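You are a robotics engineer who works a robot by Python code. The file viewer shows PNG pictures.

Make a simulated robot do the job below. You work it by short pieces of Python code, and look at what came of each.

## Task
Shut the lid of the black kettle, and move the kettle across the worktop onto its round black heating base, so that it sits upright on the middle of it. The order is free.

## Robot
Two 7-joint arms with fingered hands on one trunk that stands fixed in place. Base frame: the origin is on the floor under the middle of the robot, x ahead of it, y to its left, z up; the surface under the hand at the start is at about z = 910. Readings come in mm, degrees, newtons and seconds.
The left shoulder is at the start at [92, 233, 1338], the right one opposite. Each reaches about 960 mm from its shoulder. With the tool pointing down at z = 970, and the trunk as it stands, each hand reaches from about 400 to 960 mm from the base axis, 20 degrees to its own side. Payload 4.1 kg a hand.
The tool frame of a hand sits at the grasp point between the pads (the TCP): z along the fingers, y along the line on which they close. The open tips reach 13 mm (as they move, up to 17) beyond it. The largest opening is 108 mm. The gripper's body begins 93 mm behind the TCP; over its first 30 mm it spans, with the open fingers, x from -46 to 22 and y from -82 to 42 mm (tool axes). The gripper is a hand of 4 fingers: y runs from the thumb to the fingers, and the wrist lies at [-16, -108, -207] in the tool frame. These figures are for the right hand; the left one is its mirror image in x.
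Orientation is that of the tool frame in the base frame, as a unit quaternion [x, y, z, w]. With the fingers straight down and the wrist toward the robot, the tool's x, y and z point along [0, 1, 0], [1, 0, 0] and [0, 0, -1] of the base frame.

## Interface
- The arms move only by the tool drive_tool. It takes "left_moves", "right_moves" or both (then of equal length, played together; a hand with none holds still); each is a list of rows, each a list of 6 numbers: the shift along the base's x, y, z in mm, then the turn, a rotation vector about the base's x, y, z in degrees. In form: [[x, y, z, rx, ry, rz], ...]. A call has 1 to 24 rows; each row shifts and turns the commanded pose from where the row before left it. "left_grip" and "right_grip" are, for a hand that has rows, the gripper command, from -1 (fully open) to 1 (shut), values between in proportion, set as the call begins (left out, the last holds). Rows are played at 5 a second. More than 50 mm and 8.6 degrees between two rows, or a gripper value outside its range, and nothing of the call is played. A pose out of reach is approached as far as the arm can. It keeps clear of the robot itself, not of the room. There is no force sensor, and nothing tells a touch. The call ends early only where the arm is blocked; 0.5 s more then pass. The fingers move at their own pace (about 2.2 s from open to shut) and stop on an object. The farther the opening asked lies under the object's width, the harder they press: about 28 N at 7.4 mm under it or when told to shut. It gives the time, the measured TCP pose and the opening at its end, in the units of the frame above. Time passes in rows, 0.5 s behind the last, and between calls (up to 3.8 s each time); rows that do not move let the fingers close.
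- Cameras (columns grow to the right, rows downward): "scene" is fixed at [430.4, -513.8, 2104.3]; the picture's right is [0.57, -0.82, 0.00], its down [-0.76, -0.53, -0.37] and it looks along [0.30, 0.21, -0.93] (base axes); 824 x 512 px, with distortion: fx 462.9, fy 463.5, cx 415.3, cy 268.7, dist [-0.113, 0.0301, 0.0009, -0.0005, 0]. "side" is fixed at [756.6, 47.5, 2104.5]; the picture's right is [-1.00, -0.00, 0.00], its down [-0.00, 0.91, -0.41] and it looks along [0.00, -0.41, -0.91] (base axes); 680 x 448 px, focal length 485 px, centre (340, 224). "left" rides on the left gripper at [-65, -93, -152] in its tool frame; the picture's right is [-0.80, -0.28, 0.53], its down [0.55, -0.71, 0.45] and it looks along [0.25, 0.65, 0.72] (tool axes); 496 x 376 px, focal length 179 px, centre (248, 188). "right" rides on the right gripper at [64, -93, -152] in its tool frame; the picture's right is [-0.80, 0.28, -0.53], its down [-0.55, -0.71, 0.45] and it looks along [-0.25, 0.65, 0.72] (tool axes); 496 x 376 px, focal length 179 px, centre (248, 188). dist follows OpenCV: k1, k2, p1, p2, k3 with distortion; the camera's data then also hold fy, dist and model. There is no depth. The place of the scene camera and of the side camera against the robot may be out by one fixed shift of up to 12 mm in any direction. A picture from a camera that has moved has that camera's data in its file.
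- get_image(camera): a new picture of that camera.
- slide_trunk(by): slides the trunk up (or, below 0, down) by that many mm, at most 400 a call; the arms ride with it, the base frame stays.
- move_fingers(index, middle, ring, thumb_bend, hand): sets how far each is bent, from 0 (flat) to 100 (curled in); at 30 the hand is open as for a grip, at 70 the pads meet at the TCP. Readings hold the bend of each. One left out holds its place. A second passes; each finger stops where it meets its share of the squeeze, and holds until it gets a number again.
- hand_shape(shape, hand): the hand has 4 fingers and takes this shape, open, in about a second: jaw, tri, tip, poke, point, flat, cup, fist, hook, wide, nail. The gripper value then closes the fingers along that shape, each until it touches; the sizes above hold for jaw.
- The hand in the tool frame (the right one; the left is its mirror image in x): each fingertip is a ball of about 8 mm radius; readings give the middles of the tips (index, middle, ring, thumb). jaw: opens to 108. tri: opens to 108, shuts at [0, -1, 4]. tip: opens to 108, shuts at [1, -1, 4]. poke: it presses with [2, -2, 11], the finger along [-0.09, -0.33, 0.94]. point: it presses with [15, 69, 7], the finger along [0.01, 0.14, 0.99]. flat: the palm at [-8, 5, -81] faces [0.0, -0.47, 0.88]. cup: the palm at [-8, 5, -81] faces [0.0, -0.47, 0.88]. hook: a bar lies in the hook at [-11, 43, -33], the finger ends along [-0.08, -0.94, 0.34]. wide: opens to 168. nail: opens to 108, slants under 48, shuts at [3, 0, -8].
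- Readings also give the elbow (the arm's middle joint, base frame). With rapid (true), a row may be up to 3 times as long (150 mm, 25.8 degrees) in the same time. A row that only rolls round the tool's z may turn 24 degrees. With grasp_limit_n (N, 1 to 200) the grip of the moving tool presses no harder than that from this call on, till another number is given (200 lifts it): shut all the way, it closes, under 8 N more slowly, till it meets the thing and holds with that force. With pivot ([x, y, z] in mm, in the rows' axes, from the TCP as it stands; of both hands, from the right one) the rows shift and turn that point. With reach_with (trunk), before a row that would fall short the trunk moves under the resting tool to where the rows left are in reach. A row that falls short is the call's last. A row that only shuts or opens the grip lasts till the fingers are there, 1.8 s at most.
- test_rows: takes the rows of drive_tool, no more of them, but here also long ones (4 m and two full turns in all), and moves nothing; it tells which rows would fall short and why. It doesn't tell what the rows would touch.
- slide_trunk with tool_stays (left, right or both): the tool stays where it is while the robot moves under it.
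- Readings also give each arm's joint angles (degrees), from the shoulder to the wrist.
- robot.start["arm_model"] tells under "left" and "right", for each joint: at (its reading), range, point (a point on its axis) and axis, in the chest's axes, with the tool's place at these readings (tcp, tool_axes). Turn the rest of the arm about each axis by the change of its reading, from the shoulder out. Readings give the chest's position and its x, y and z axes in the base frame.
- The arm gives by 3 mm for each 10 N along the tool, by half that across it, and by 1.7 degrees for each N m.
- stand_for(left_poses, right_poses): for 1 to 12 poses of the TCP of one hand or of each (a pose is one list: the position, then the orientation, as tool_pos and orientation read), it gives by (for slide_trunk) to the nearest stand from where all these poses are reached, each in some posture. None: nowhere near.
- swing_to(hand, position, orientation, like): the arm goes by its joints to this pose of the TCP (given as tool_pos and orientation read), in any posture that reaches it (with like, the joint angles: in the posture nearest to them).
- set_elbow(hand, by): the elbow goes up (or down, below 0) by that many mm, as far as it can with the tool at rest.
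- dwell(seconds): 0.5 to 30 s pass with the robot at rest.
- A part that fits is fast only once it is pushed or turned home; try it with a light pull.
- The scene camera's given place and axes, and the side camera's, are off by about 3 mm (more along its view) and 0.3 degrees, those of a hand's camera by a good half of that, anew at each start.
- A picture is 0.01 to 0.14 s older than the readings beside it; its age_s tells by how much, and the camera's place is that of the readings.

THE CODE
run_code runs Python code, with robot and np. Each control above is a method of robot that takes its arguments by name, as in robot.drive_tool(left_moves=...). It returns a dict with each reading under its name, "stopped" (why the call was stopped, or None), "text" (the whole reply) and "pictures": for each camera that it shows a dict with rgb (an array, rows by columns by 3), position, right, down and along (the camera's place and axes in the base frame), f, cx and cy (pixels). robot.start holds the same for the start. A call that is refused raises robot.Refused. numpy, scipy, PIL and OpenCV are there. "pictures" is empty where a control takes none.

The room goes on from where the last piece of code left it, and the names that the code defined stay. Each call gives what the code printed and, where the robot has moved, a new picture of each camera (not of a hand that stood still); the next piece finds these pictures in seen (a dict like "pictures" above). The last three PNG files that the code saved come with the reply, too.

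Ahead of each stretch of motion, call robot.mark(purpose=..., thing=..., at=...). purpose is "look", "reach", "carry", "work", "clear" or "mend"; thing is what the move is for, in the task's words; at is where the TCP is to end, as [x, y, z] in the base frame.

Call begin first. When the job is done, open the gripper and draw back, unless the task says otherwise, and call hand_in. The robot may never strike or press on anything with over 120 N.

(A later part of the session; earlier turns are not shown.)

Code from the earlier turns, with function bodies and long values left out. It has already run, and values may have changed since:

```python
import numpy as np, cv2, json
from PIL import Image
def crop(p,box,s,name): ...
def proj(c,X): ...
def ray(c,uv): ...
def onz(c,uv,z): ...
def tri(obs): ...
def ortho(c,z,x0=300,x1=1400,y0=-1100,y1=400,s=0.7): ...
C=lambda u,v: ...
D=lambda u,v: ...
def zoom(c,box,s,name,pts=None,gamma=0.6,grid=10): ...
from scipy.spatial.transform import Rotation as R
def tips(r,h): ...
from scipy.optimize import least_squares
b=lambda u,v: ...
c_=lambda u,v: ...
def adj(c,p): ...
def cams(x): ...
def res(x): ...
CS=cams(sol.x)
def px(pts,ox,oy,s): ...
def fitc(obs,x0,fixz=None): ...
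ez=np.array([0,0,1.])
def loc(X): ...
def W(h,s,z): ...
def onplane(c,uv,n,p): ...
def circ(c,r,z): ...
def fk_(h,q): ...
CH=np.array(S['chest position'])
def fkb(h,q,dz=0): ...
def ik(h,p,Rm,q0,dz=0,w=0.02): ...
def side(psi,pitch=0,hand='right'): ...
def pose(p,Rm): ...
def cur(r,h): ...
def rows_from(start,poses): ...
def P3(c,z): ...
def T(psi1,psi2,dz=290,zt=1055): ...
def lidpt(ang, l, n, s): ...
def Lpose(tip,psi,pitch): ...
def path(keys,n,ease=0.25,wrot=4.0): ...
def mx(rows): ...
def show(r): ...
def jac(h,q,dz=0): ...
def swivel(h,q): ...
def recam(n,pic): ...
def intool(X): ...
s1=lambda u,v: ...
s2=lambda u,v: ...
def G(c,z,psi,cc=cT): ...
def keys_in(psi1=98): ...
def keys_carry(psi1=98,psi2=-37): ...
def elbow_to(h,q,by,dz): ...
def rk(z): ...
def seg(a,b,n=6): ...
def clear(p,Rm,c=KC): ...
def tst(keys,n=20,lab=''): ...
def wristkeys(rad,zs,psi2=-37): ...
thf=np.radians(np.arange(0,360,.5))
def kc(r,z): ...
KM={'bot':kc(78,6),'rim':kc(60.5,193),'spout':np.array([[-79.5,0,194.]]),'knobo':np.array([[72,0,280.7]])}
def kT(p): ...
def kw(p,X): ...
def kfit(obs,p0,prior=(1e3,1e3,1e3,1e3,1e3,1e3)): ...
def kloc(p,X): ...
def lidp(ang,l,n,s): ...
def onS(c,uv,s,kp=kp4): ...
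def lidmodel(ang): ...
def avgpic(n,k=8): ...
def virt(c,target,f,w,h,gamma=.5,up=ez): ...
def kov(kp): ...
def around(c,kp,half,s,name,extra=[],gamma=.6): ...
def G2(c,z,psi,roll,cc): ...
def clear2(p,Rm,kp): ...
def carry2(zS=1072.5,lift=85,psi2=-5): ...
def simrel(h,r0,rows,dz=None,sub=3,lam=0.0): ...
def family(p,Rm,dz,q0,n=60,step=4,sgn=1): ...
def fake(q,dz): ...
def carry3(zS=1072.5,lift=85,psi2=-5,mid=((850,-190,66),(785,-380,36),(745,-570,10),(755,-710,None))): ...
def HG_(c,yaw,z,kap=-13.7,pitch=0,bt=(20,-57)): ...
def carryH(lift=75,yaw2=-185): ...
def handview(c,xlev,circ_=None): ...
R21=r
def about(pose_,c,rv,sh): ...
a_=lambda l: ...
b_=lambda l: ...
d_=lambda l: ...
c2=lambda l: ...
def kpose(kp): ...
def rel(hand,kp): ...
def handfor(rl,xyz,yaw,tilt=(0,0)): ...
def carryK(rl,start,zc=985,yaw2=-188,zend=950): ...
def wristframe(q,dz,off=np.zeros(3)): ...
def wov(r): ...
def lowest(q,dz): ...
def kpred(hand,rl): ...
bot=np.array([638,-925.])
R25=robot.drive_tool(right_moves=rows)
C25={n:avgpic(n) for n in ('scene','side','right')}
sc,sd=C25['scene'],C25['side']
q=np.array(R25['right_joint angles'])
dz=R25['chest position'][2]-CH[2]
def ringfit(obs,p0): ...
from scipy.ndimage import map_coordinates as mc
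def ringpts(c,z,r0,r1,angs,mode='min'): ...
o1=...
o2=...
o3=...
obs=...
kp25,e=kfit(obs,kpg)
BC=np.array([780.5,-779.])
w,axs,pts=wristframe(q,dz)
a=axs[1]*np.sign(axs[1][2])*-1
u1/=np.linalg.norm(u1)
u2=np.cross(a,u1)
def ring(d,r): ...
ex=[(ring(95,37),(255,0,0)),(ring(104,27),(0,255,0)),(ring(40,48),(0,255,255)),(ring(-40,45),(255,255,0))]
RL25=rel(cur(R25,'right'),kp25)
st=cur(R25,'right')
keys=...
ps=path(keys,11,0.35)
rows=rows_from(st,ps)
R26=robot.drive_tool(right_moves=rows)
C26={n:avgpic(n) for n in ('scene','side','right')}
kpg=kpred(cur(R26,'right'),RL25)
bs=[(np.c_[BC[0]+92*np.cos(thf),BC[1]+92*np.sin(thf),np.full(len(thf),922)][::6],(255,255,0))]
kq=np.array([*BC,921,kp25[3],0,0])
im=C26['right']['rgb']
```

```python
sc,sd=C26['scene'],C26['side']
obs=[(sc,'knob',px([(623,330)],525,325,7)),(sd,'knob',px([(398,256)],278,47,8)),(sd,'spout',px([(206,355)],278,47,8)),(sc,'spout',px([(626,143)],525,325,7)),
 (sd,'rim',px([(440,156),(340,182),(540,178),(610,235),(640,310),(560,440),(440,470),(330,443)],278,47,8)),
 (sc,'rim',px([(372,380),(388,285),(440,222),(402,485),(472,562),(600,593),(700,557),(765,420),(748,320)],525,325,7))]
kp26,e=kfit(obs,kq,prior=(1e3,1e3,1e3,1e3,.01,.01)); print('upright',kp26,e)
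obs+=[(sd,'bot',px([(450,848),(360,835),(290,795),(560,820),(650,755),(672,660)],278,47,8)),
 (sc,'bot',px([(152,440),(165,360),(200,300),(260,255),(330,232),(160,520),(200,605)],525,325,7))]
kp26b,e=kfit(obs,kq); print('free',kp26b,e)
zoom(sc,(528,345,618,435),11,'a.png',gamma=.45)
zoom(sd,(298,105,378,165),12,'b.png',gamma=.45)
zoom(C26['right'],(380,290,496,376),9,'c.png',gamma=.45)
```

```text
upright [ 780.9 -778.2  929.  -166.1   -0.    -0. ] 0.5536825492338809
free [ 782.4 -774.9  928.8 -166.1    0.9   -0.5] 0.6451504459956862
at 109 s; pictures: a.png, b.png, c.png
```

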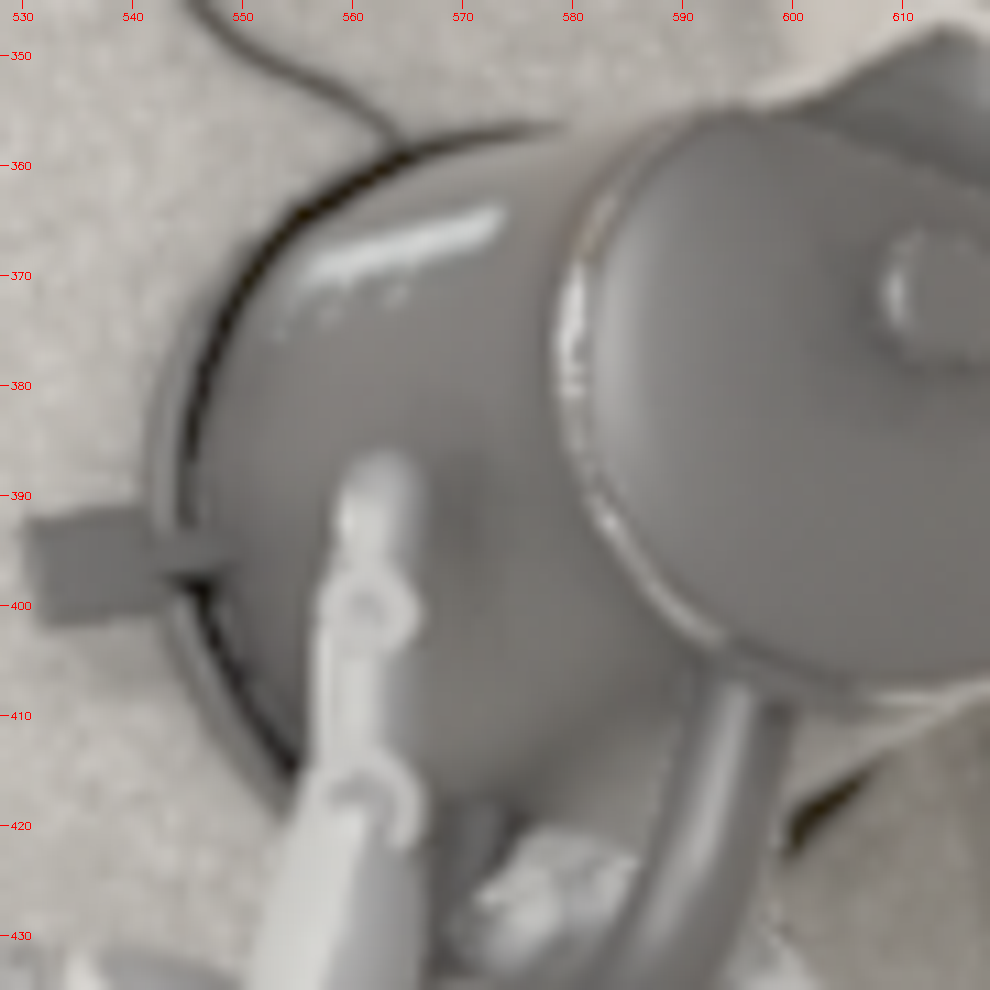

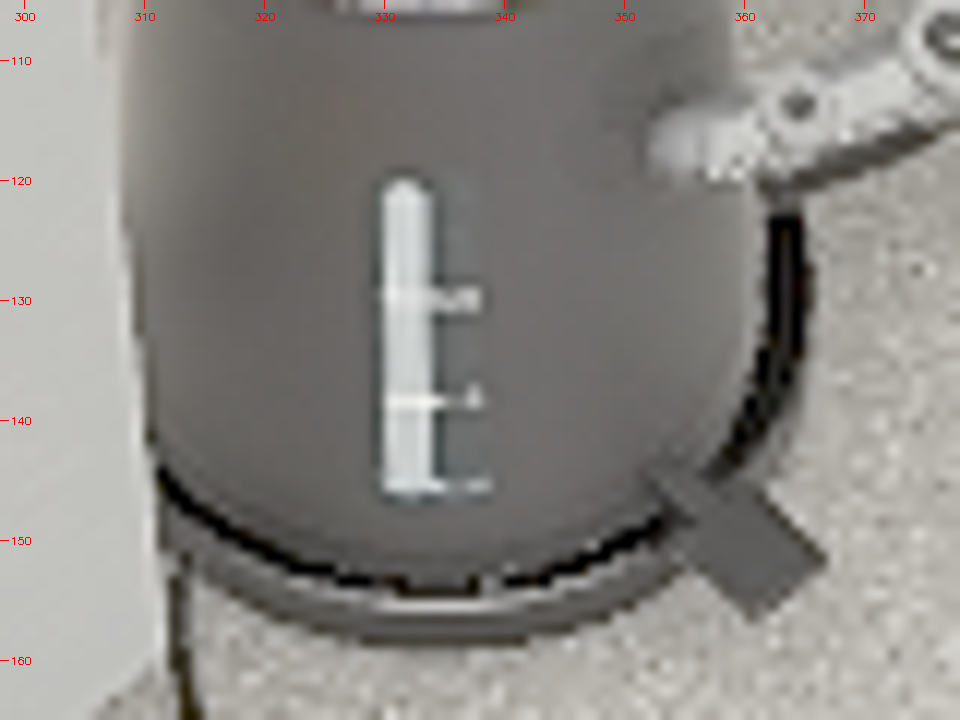

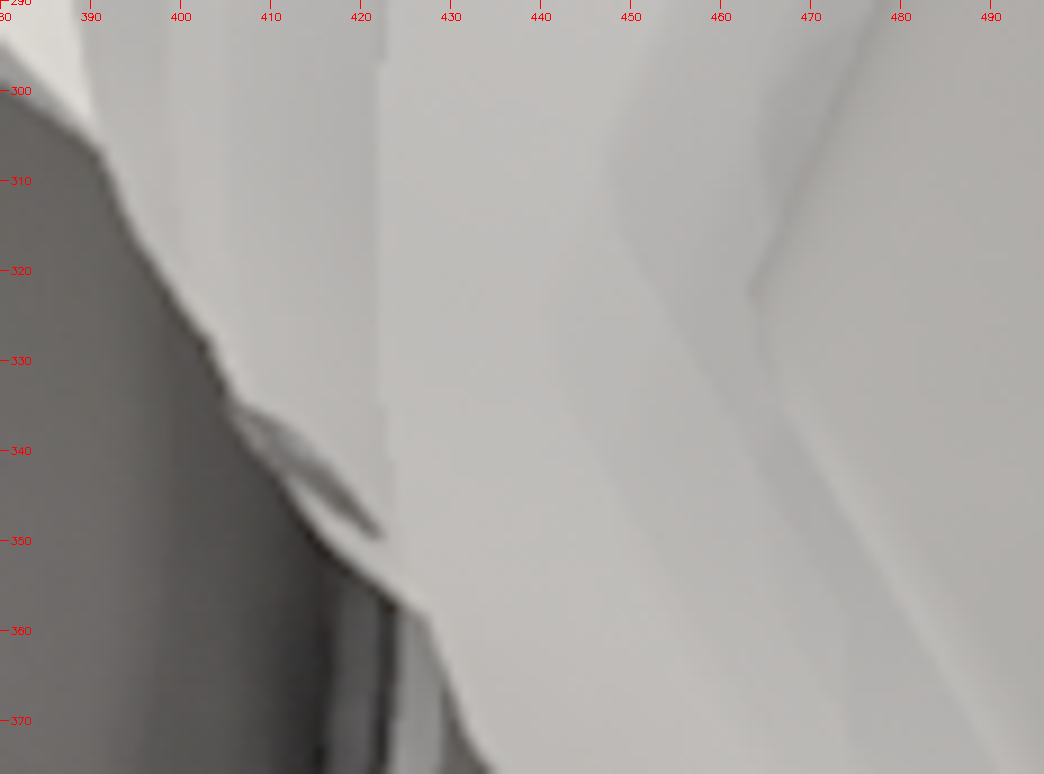

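```python
def rg(c,r,z,st=1): return np.c_[c[0]+r*np.cos(thf),c[1]+r*np.sin(thf),np.full(len(thf),z)][::st]
def front(c,X): return X[((X-c['position'])@c['along'])>20]
outs=[]
for C,kp in ((C25,kp25),(C26,kp26)):
    c=C['right']; print(c['position'])
    ex=[(kw(kp,KM['bot']),(255,0,0)),(rg(BC,80,922),(0,0,255)),(rg(BC,80,929),(0,255,0)),(rg(BC,92,929),(0,255,255)),(rg(BC,92,910),(255,255,0))]
    ex=[(front(c,X),col) for X,col in ex]
    outs.append(np.vstack([zoom(c,(395,335,450,376),12,None,None,gamma=.45,grid=5),zoom(c,(395,335,450,376),12,None,ex,gamma=.45,grid=5)]))
Image.fromarray(np.hstack(outs)).save('a.png')
c=C26['right']
for u in (414,416,422,424,429.5):
    d=ray(c,(u,368)); d=d[1] if isinstance(d,tuple) else d
    print(u,d.round(3),[ (z,round(np.linalg.norm(onz(c,(u,368),z)[:2]-BC),1)) for z in (910,916,922,929,935)])
print(np.degrees(np.arctan2(*(onz(c,(420,368),925)[:2]-BC)[::-1])))
im=C26['left']['rgb'] if 'left' in C26 else avgpic('left')['rgb']; Image.fromarray(((im/255)**.7*255).astype(np.uint8)).resize((992,752),Image.BICUBIC).save('b.png')
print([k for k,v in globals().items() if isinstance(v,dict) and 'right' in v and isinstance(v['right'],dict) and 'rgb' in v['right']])
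```

```text
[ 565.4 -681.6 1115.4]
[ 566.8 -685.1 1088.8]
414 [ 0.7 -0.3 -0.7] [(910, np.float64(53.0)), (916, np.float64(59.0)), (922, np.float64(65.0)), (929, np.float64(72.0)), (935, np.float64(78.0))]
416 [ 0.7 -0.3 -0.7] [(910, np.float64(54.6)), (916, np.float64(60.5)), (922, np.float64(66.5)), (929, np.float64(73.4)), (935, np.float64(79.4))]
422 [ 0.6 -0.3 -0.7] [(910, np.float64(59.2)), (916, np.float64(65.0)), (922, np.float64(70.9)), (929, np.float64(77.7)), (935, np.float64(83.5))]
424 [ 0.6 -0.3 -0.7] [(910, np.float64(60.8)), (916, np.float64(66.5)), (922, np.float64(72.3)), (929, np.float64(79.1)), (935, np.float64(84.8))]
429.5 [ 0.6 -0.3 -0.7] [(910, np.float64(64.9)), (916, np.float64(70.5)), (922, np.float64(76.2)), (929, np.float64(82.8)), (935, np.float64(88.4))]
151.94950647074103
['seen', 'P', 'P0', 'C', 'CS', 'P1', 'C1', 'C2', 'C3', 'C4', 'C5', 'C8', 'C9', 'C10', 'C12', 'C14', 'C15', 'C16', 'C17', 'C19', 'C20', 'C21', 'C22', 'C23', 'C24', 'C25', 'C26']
at 109 s; pictures: a.png, b.png
```

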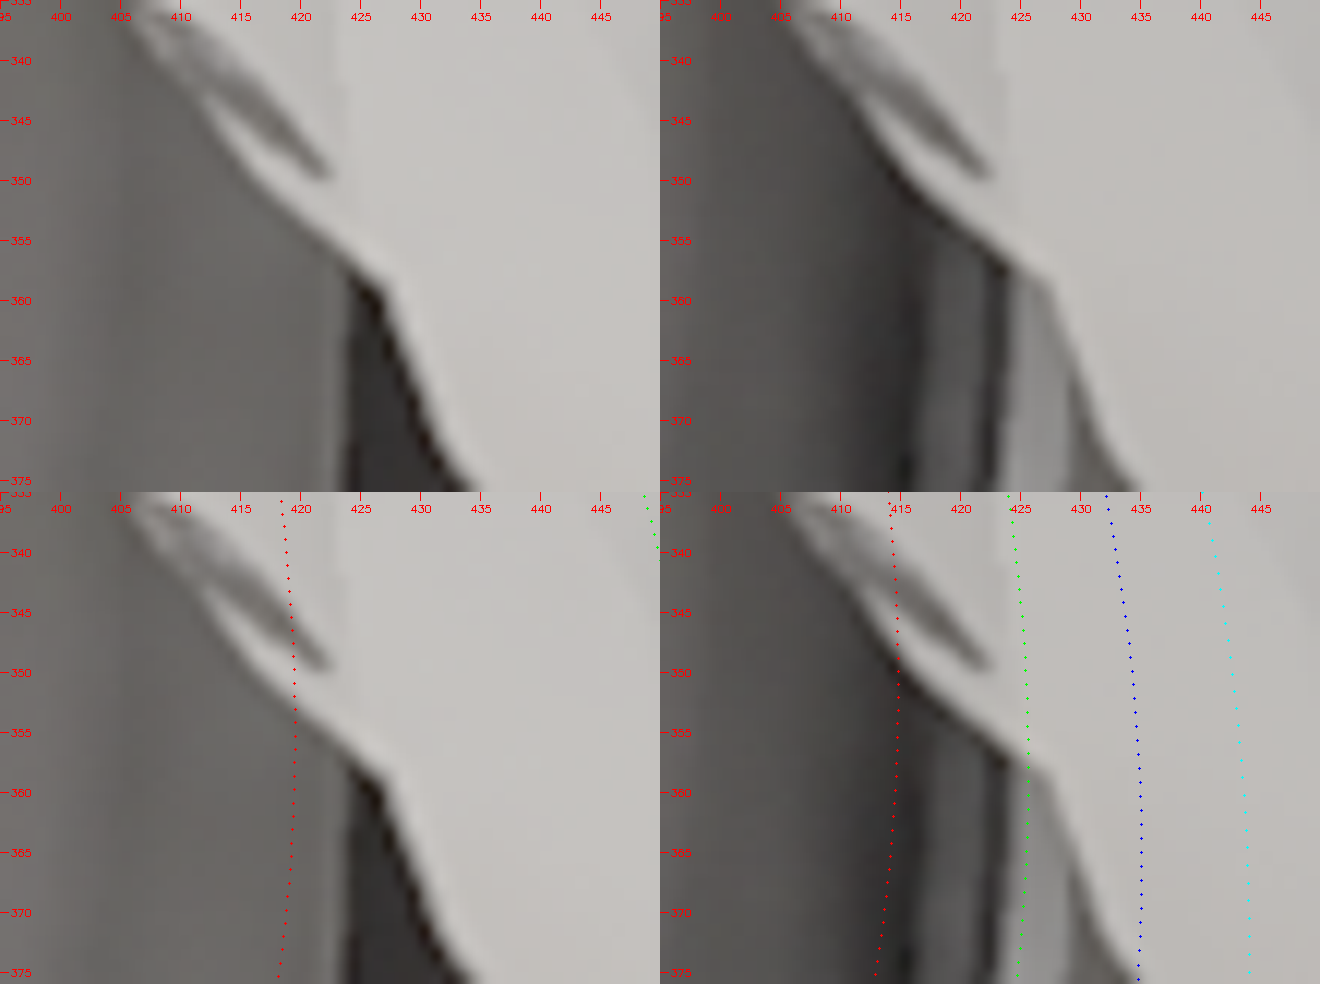

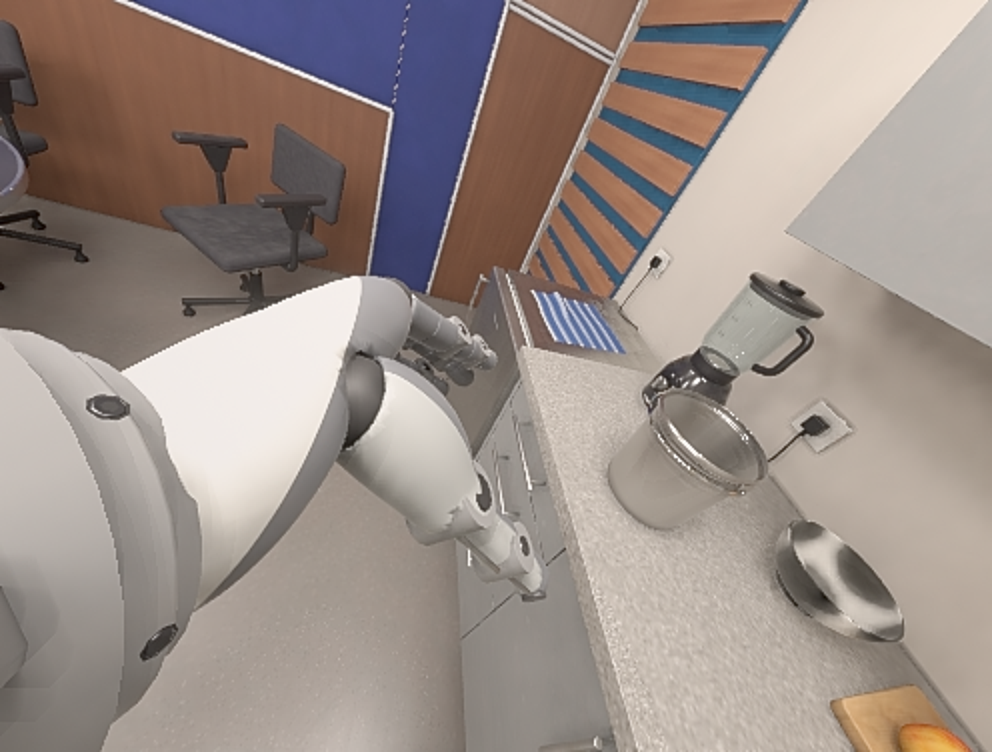

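```python
tiles=[]
for k in ['CS','C1','C2','C3','C4','C5','C8','C9','C10','C12','C14','C15','C16','C17','C19','C20','C21','C22','C23','C24']:
    for n in ('right','left'):
        if n not in globals()[k]: continue
        c=globals()[k][n]; X=np.array([[*BC,925.]]); d=(X[0]-c['position'])@c['along']
        if d<50: continue
        u,v=proj(c,X)[0]
        if 10<u<486 and 10<v<366:
            print(k,n,round(u),round(v),round(d),c['position'].round())
            b=(int(u)-45,int(v)-45,int(u)+45,int(v)+45)
            t=zoom(c,b,4,None,None,gamma=.5,grid=0); cv2.putText(t,k+n,(5,15),0,.5,(255,0,0),1); tiles.append(t)
while len(tiles)%4: tiles.append(np.zeros_like(tiles[0]))
if tiles: Image.fromarray(np.vstack([np.hstack(tiles[i:i+4]) for i in range(0,len(tiles),4)])).save('a.png')
ks=['C2','C3','C4','C5','C8','C9','C10','C12','C14','C15','C16','C17','C19','C20','C21','C22','C23','C24']
E={}
for n in ('scene','side'):
    c=dict(CS[n]); c['rgb']=np.median([globals()[k][n]['rgb'].astype(np.float32) for k in ks if n in globals()[k]],0); E[n]=c
def nn(c,box,s,g=.45): 
    im=(np.clip(c['rgb'][box[1]:box[3],box[0]:box[2]]/255,0,1)**g*255).astype(np.uint8); return np.kron(im,np.ones((s,s,1),np.uint8))
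Image.fromarray(np.hstack([nn(E['side'],(300,98,372,165),10),nn(C26['side'],(300,98,372,165),10)])).save('b.png')
Image.fromarray(np.hstack([nn(E['scene'],(535,350,619,435),9),nn(C26['scene'],(535,350,619,435),9)])).save('c.png')
print(E['side']['rgb'][100:112,332:338].mean((1,2)).round(),E['side']['rgb'][148:162,332:338].mean((1,2)).round())
print(C26['side']['rgb'][148:162,332:338].mean((1,2)).round()); print(C25['side']['rgb'][146:162,332:338].mean((1,2)).round())
```

```text
CS right 291 252 799 [ 412. -272. 1528.]
C17 right 344 37 550 [ 719.  -34. 1145.]
[100. 100.  99.  88.  88.  87.  88. 106.   2.  25.  28.  26.] [ 43.  43.  44.  44.  55.  76.   9. 136.  15.  23.  12.  67.  92. 109.]
[ 36.  33.  31.  23.  25.  16.   4. 141.  17.  25.  13.  68.  94. 109.]
[ 39.  30.  30.  37.  23.  25.  38.  63.   3. 138.  17.  25.  13.  69.  94. 110.]
at 109 s; pictures: a.png, b.png, c.png
```

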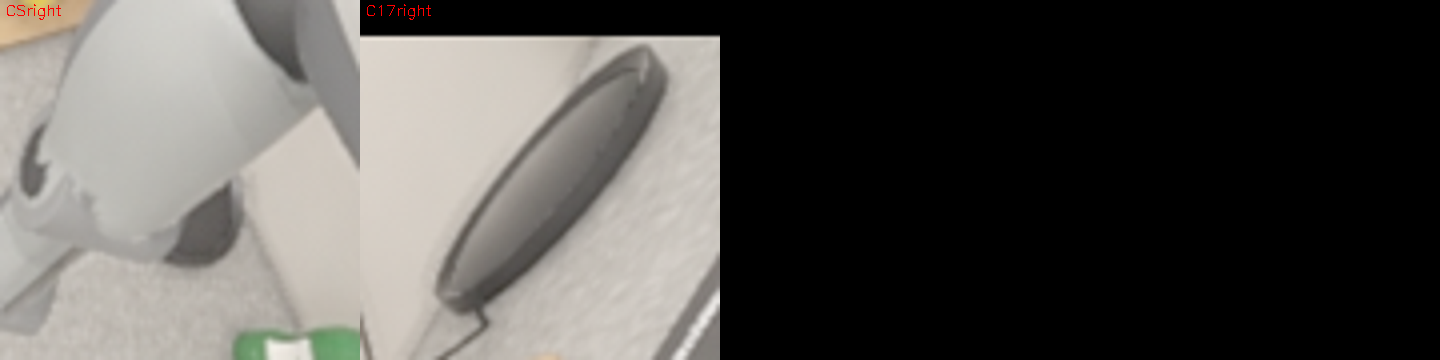

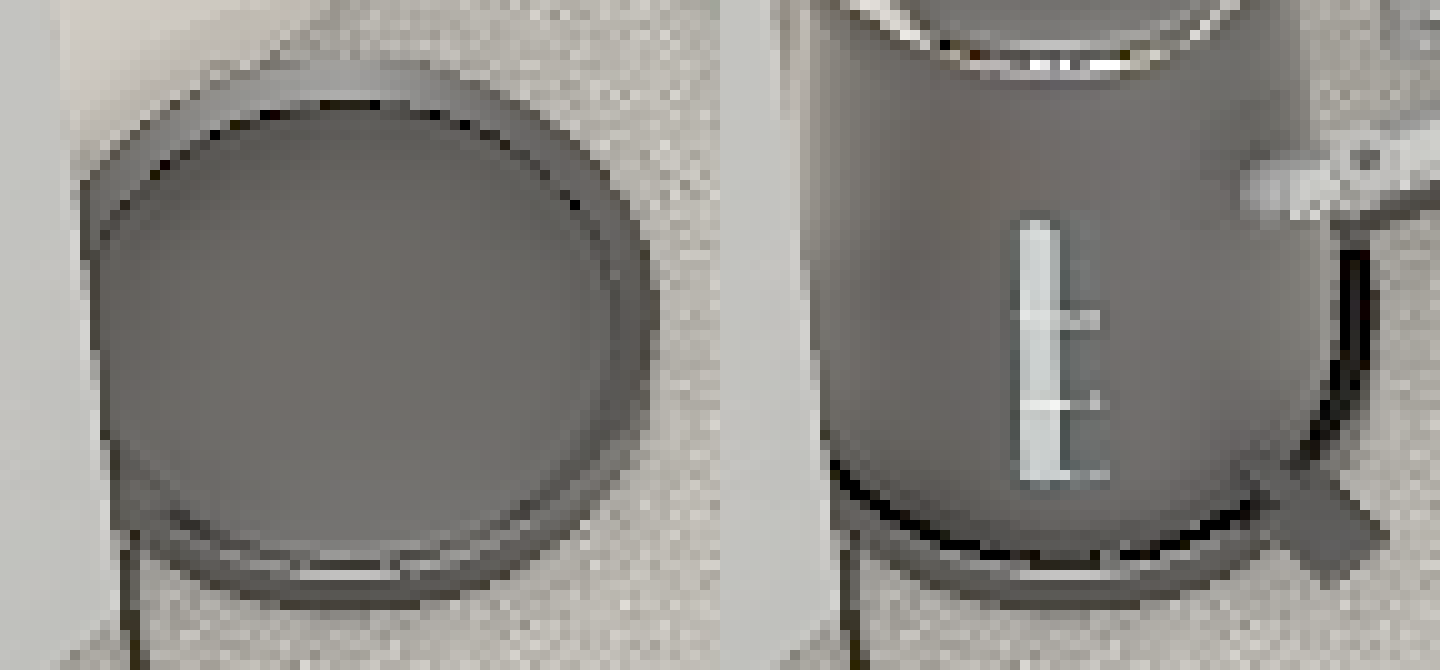

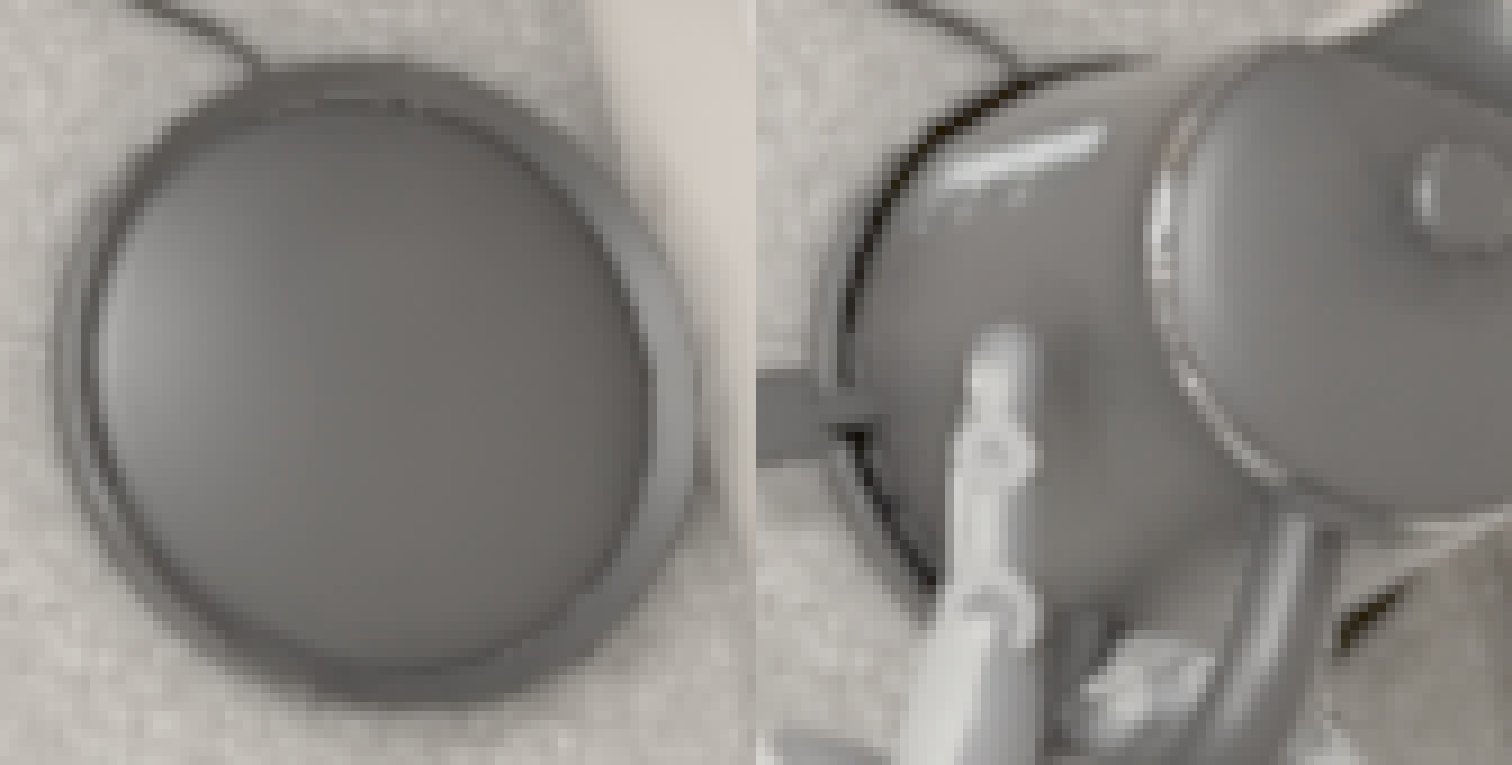

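```python
kp=np.array([781.2,-777.5,928.5,-166.1,0,0]); st=cur(R26,'right')
Hd=kw(kp,KM['handle']); Hd=np.vstack([np.linspace(Hd[i],Hd[i+1],4) for i in range(len(Hd)-1)])
def clr(X):
    l=kloc(kp,X); wall=np.hypot(l[...,0],l[...,1])-(78-17.5*l[...,2]/192)
    hd=np.linalg.norm(X[:,None]-Hd[None],axis=2).min(1)-11
    b=np.linalg.norm(X[:,:2]-bot,axis=1)-38
    return wall,hd,b
T=lambda pose,X: pose[0]+np.atleast_2d(X)@pose[1].T
print('bar in tool',((kw(kp,np.array([[125,0,h] for h in (100,125,145.)]+[[100,0,177],[62,0,177]]))-st[0])@st[1]).round())
print('tips now',[a.round()-8 for a in clr(T(st,np.array(R26['right_fingertips'])))])
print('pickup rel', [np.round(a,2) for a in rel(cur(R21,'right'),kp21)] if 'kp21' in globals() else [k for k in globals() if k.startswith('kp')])
print('now rel',[np.round(a,2) for a in rel(st,kp)])
def three(y,z): return np.array([[9,y,z],[-10,y,z],[-28,y,z-4.]])
for b,(y,z) in {85:(-3,-33),80:(0,-21),75:(4,-9),70:(8,4),50:(34,4),30:(61,4)}.items(): print(b,[a.round()-8 for a in clr(T(st,three(y,z)))])
zoom(C26['scene'],(545,400,620,470),13,'a.png',gamma=.6); zoom(C26['side'],(345,65,415,135),13,'b.png',gamma=.6)
```

```text
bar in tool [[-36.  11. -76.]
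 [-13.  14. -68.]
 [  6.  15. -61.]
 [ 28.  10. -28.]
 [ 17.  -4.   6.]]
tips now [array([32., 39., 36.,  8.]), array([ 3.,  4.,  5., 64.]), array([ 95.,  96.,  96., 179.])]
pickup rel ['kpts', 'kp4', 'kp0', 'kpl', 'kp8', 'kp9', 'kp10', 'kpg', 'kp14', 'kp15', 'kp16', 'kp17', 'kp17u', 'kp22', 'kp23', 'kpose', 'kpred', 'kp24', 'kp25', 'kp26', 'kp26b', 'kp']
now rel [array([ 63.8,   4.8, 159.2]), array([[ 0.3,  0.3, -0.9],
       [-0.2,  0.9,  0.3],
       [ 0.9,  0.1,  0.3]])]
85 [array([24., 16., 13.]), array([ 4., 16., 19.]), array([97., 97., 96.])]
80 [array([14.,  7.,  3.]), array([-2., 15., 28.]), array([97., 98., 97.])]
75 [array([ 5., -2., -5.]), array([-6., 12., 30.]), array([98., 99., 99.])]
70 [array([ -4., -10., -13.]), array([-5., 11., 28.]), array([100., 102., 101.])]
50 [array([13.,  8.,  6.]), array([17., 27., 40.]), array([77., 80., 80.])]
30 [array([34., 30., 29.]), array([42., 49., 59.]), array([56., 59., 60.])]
at 109 s; pictures: a.png, b.png
```

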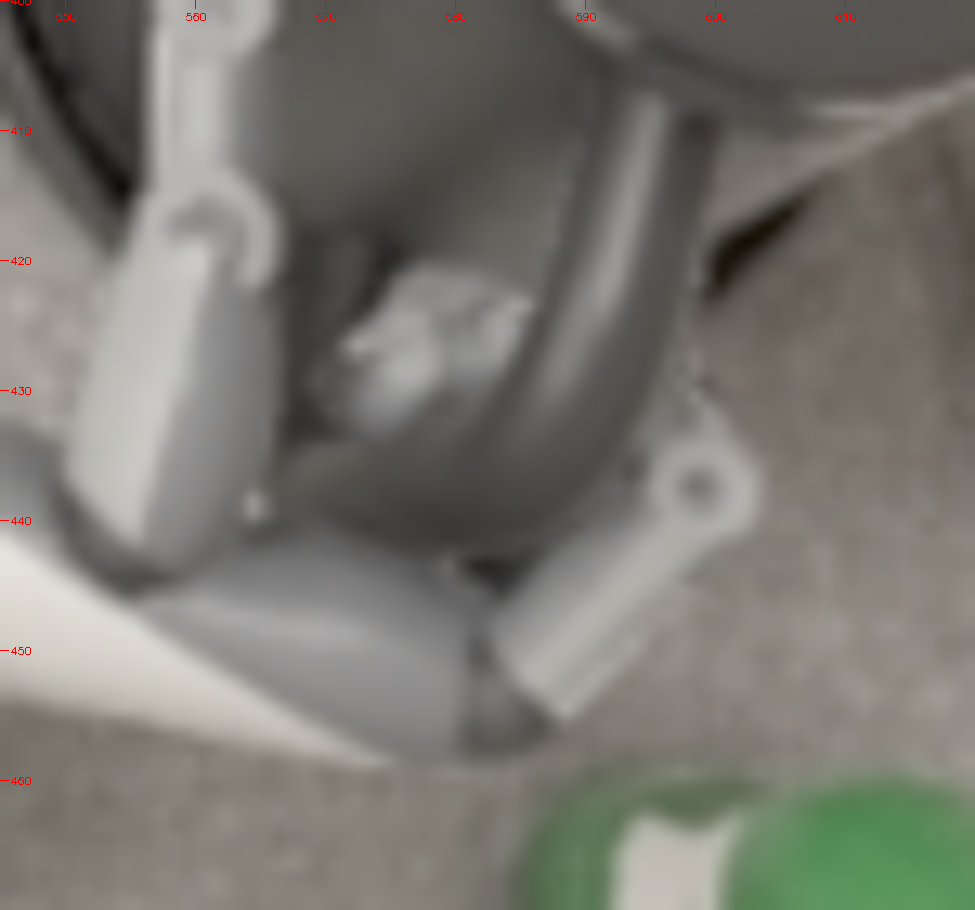

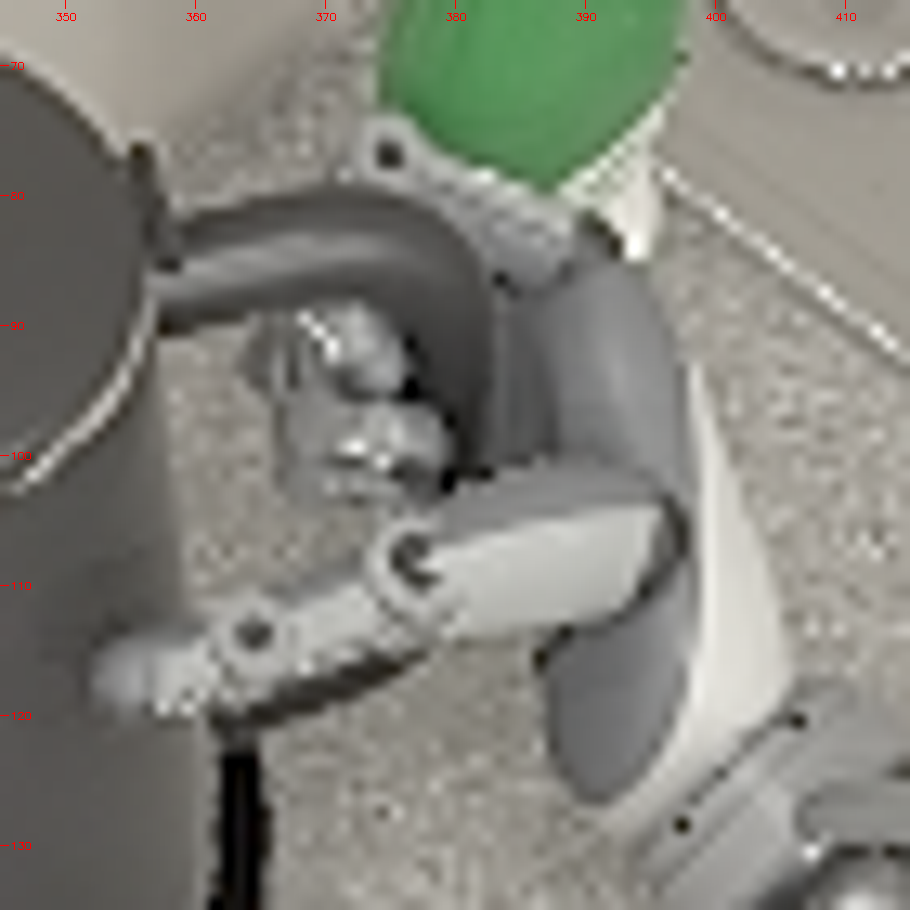

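```python
robot.mark(purpose='clear',thing='black kettle',at=[540,-690,1190])
R27=robot.move_fingers(index=83,middle=81,ring=82,hand='right'); print(R27['text'])
C27={n:avgpic(n) for n in ('scene','side','right')}
st=cur(R27,'right'); print([a.round()-8 for a in clr(T(st,np.array(R27['right_fingertips'])))])
around(C27['scene'],kp,65,7,'a.png',bs,gamma=.5); around(C27['side'],kp,60,8,'b.png',bs,gamma=.5)
im=C27['right']['rgb']; Image.fromarray(((im/255)**.7*255).astype(np.uint8)).resize((992,752),Image.BICUBIC).save('c.png')
```

```text
time_s: 110.6
left_tool_pos: [651.4, 228.2, 1250.2]
left_orientation: [0.269, 0.845, -0.139, 0.441]
left_grip_width: 105.5
left_shape: jaw
left_bend: [30.0, 30.0, 30.0, 31.0]
left_fingertips: [[-8.8, 60.7, 3.8], [9.3, 62.1, 4.5], [27.8, 61.6, 0.4], [6.8, -61.0, 2.5]]
left_joint angles: [80.5, 66.4, -34.7, 124.6, 53.2, -102.2, 135.2]
left_elbow: [355.7, 503.2, 1153.3]
right_tool_pos: [720.3, -799.0, 1087.1]
right_orientation: [0.567, 0.003, 0.82, 0.07]
right_grip_width: 64.2
right_shape: fingers
right_bend: [82.0, 87.0, 87.0, 0.0]
right_fingertips: [[6.7, -4.6, -26.6], [-10.9, -11.3, -36.0], [-27.9, -12.7, -42.0], [-10.0, -81.2, -7.0]]
right_joint angles: [76.6, 84.9, -120.0, 59.3, -28.8, -55.3, -99.8]
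right_elbow: [250.6, -580.3, 1137.1]
trunk travel left (down, up): [-577.0, 363.0]
chest position: [2.9, -1.6, 1066.8]
chest axes: [[1.0, -0.0001, -0.0034], [0.0001, 1.0, 0.0015], [0.0034, -0.0015, 1.0]]
[array([17., 16., 14.,  7.]), array([ 4., 19., 20., 63.]), array([ 99., 103., 103., 178.])]
a.png (526, 324, 656, 454) 7
b.png (278, 45, 398, 165) 8
at 111 s; pictures: scene, right, side, a.png, b.png, c.png
```

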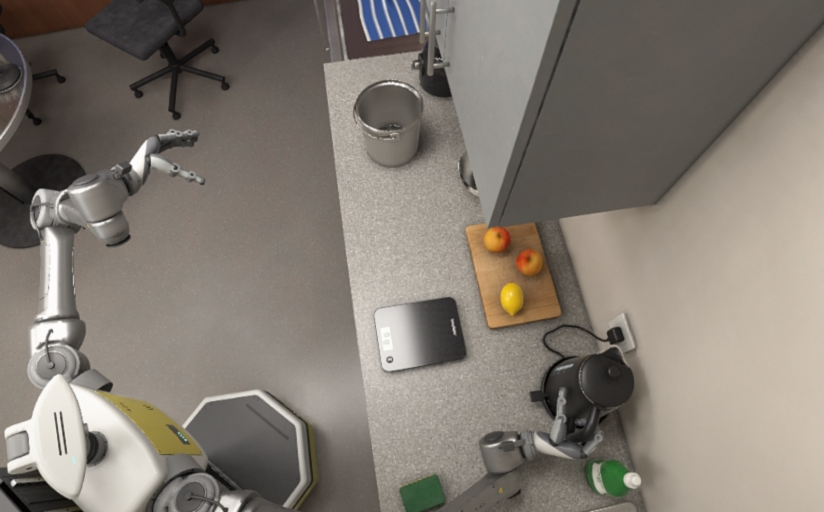

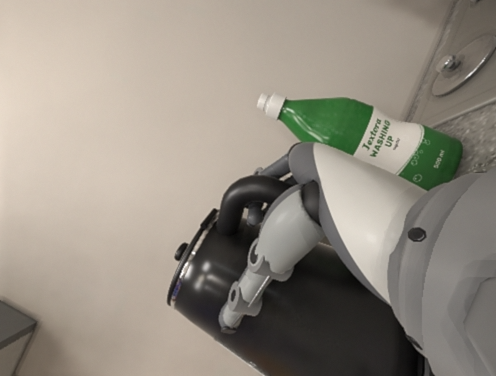

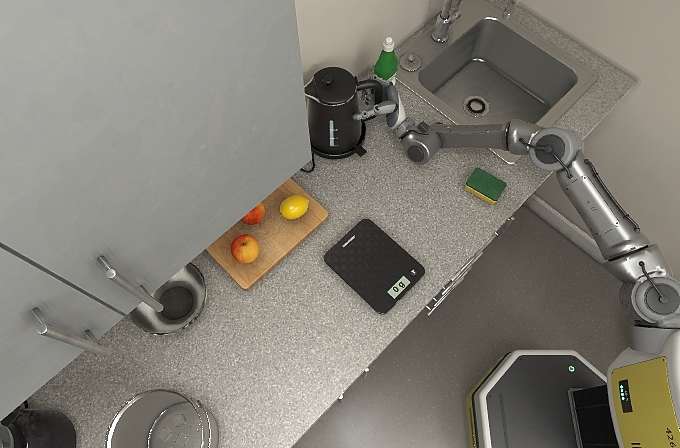

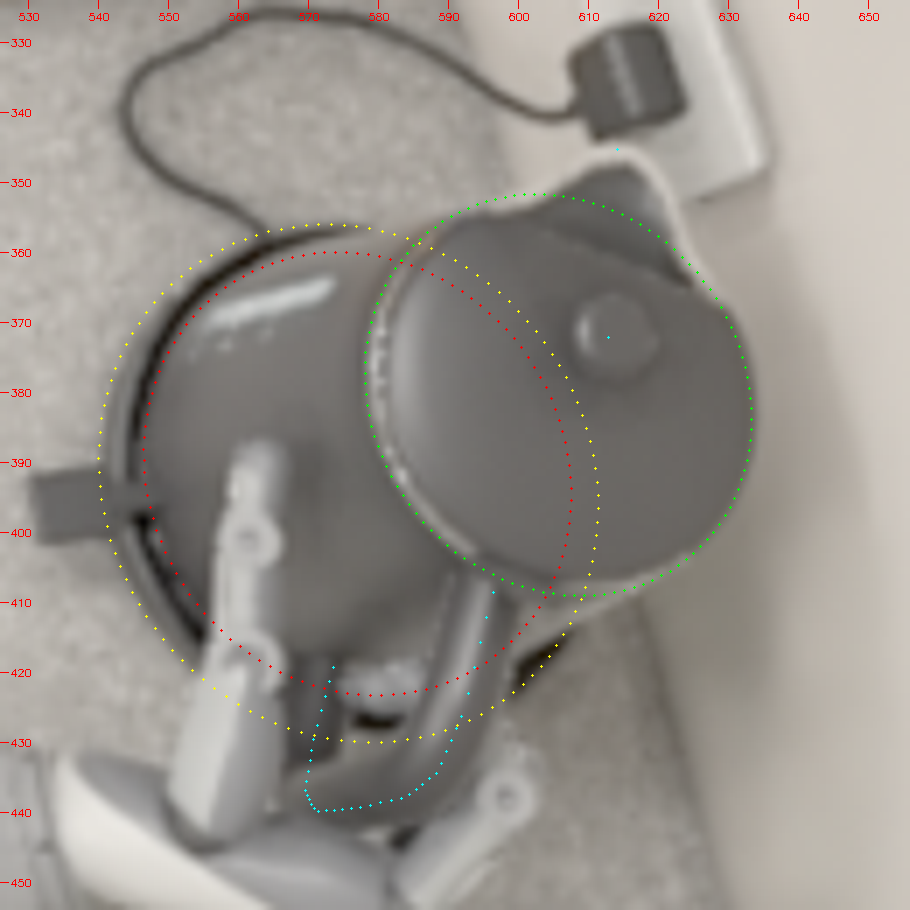

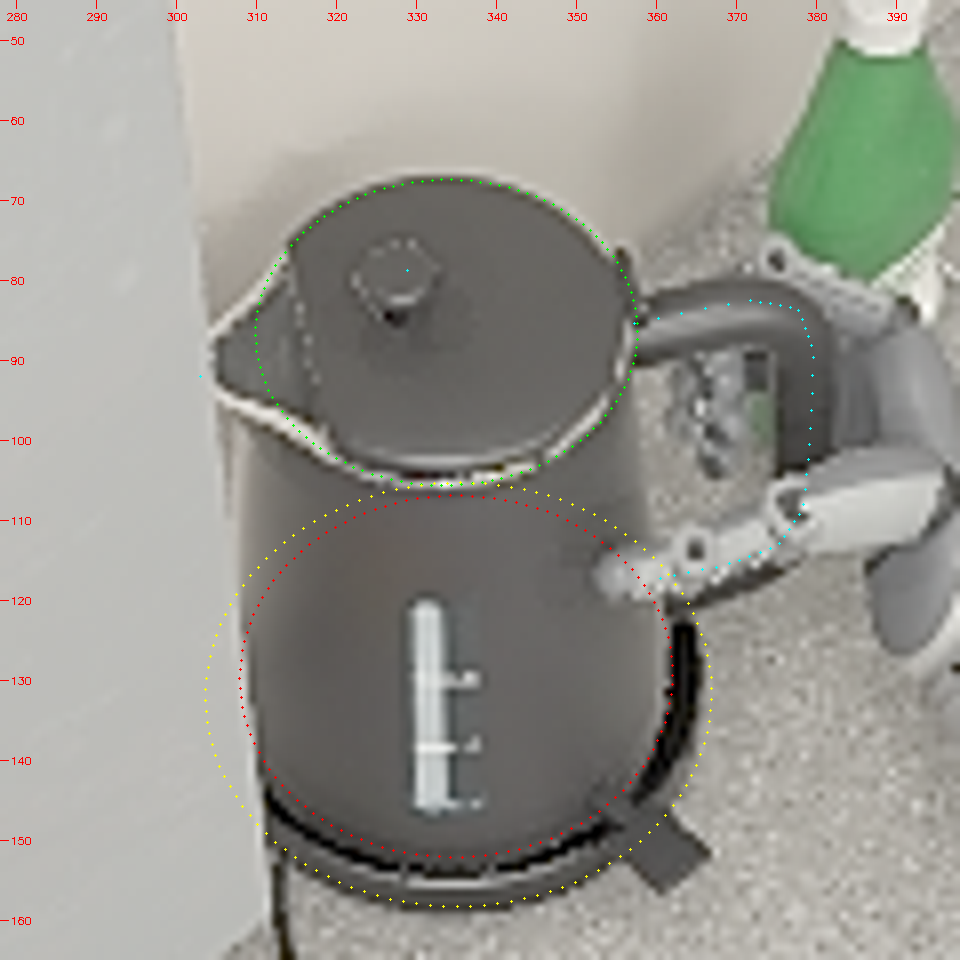

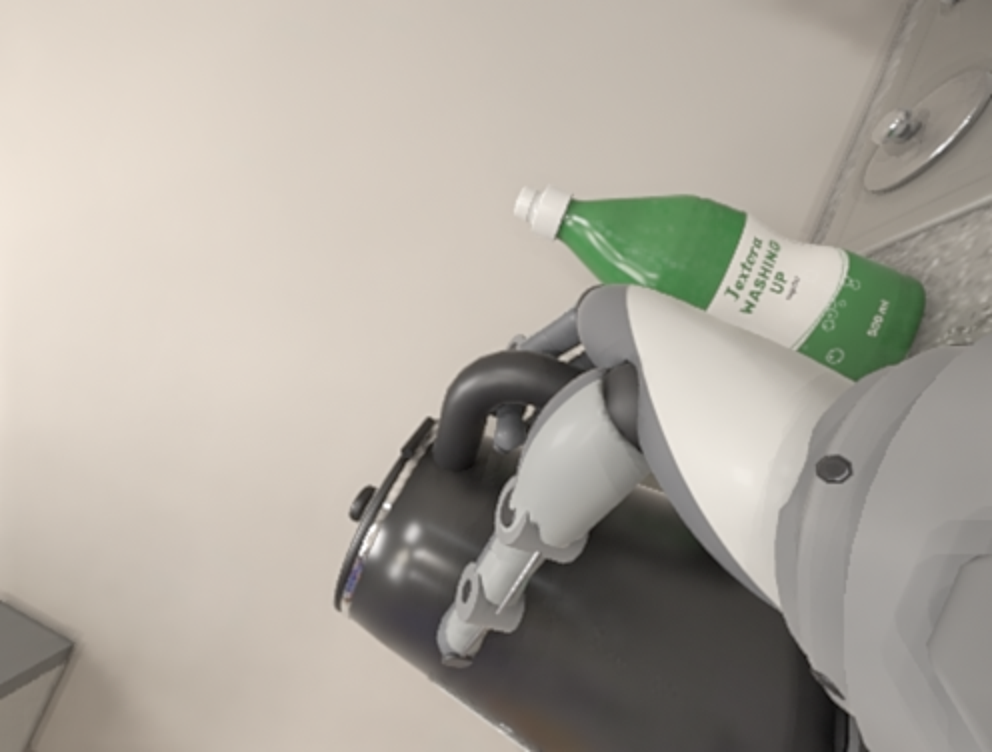

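```python
print(robot.get_image(camera='right').get('right_fingertips'))
st=cur(R27,'right')
def lev(Rm,frac):
    x=Rm[:,0]; ax=np.cross(x,ez); return R.from_rotvec(ax/np.linalg.norm(ax)*np.arccos(x[2])*frac).as_matrix()@Rm
RB=lev(st[1],0.8)
bar=kw(kp,np.array([[125,0,125.]]))[0]
kd=RB.T@(np.r_[kp[:2],bar[2]]-bar); ang=np.degrees(np.arctan2(kd[1],kd[2])); print('kettle dir',ang)
RB=R.from_euler('z',-2,degrees=True).as_matrix()@RB
kd=RB.T@(np.r_[kp[:2],bar[2]]-bar); print('kettle dir',np.degrees(np.arctan2(kd[1],kd[2])))
pB=bar-RB@np.array([-7,8,-49.]); B=(pB,RB); print(pB)
def fing(t1,t2,t3):
    P=[np.array([31,-84.])]
    for L,t in zip((45,30,26),(t1,t2,t3)): P.append(P[-1]+L*np.array([np.sin(np.radians(t)),np.cos(np.radians(t))]))
    Q=np.vstack([np.linspace(P[i],P[i+1],5) for i in range(3)]); 
    return np.vstack([np.c_[np.full(len(Q),x),Q[:,0],Q[:,1]+d] for x,d in ((8,0),(-10,1),(-28,-3))]),P[-1]
a82=np.array([17,-50,-100.]); a30=np.array([42,8,-8.]); a70=np.array([12,-28,-45.])
print(fing(*a82)[1],fing(*a30)[1],fing(*a70)[1])
th=np.array([[-10,-81.2,-7]])
ps=path([st,B],6,0.4)
for p in [st]+ps: print('move',[round(float(a.min()-8.5),1) for a in clr(T(p,fing(*a82)[0]))],[round(float(a.min()-8.5),1) for a in clr(T(p,th))])
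for f in np.linspace(0,1,7): print('open',round(f,2),[round(float(a.min()-8.5),1) for a in clr(T(B,fing(*(a82+(a30-a82)*f))[0]))])
print('via70',[round(float(a.min()-8.5),1) for a in clr(T(B,three(8,4)))])
rows=rows_from(st,ps); dz=R27['chest position'][2]-CH[2]
for q_,el in simrel('right',R27,rows): print(q_.round(),el.round(),round(lowest(q_,dz)))
```

```text
None
kettle dir -19.504490798142218
kettle dir -21.506635259443172
[ 708.9 -805.8 1063.9]
[ -4.4 -26.2] [61.7  4.9] [7.9 4.9]
move [4.6, 0.0, 47.2] [6.3, 62.7, 177.4]
move [6.1, 1.3, 46.4] [6.6, 62.8, 176.6]
move [9.9, 4.4, 44.5] [7.5, 63.4, 174.7]
move [14.5, 5.8, 41.9] [8.5, 64.3, 172.4]
move [18.9, 4.6, 39.6] [9.6, 65.5, 170.1]
move [21.9, 3.6, 37.9] [10.4, 66.7, 168.3]
move [23.0, 3.0, 37.3] [10.8, 67.1, 167.5]
open 0.0 [23.0, 3.0, 37.3]
open 0.17 [16.8, 9.7, 34.1]
open 0.33 [13.8, 15.8, 30.9]
open 0.5 [14.9, 17.4, 27.8]
open 0.67 [20.4, 18.5, 24.9]
open 0.83 [29.7, 19.3, 22.1]
open 1.0 [41.9, 20.2, 19.2]
via70 [3.0, 17.7, 85.3]
[  77.   86. -120.   60.  -28.  -54. -101.] [ 250. -579. 1135.] 926
[  78.   87. -120.   63.  -27.  -52. -104.] [ 242. -582. 1142.] 931
[  80.   89. -121.   65.  -25.  -49. -108.] [ 233. -584. 1149.] 937
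[  81.   90. -122.   68.  -23.  -47. -113.] [ 225. -586. 1155.] 943
[  83.   91. -122.   69.  -20.  -44. -117.] [ 219. -587. 1160.] 948
[  83.   92. -122.   70.  -19.  -43. -119.] [ 217. -588. 1162.] 950
at 111 s; pictures: none, as the robot has not moved
```

```python
ps=path([st,(pB+np.array([0,0,3.]),RB)],6,0.4); rows=rows_from(st,ps)
R28=robot.drive_tool(right_moves=rows); print(R28['stopped'],R28['right_tool_pos'],R28['right_bend'],R28['right_fingertips'])
p=cur(R28,'right'); print('bar in tool',((bar-p[0])@p[1]).round(1))
ok=R28['stopped'] is None and np.linalg.norm(p[0]-pB)<9
if ok:
    R29=robot.move_fingers(index=33,middle=33,ring=33,hand='right'); print(R29['text'])
else: R29=R28
C29={n:avgpic(n) for n in ('scene','side','right')}
around(C29['scene'],kp,75,6,'a.png',bs,gamma=.5); around(C29['side'],kp,70,7,'b.png',bs,gamma=.5)
im=C29['right']['rgb']; Image.fromarray(((im/255)**.7*255).astype(np.uint8)).resize((992,752),Image.BICUBIC).save('c.png')
```

```text
None [711.1, -805.8, 1062.2] [83.0, 81.0, 82.0, 0.0] [[4.0, -16.7, -24.2], [-10.3, -11.6, -21.0], [-26.6, -14.3, -27.4], [-10.0, -81.2, -7.0]]
bar in tool [ -5.6   8.1 -51.1]
time_s: 114.3
left_tool_pos: [651.7, 228.3, 1250.2]
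left_orientation: [0.269, 0.845, -0.139, 0.441]
left_grip_width: 105.5
left_shape: jaw
left_bend: [30.0, 30.0, 30.0, 31.0]
left_fingertips: [[-8.8, 60.7, 3.8], [9.3, 62.1, 4.5], [27.8, 61.6, 0.4], [6.8, -61.0, 2.5]]
left_joint angles: [80.5, 66.4, -34.7, 124.6, 53.2, -102.3, 135.2]
left_elbow: [355.7, 503.2, 1153.3]
right_tool_pos: [710.7, -805.7, 1062.3]
right_orientation: [0.683, -0.037, 0.728, 0.055]
right_grip_width: 98.1
right_shape: fingers
right_bend: [54.0, 46.0, 52.0, 0.0]
right_fingertips: [[7.3, 31.2, 3.1], [-9.6, 38.9, 6.8], [-27.5, 33.3, -0.1], [-10.0, -81.2, -7.0]]
right_joint angles: [82.8, 91.6, -121.6, 69.7, -19.3, -42.9, -119.5]
right_elbow: [216.9, -590.6, 1160.7]
trunk travel left (down, up): [-577.0, 363.0]
chest position: [3.2, -1.4, 1066.8]
chest axes: [[1.0, 0.0, -0.0037], [0.0, 1.0, 0.0013], [0.0037, -0.0013, 1.0]]
a.png (516, 314, 666, 464) 6
b.png (268, 35, 408, 175) 7
at 114 s; pictures: scene, right, side, a.png, b.png, c.png
```

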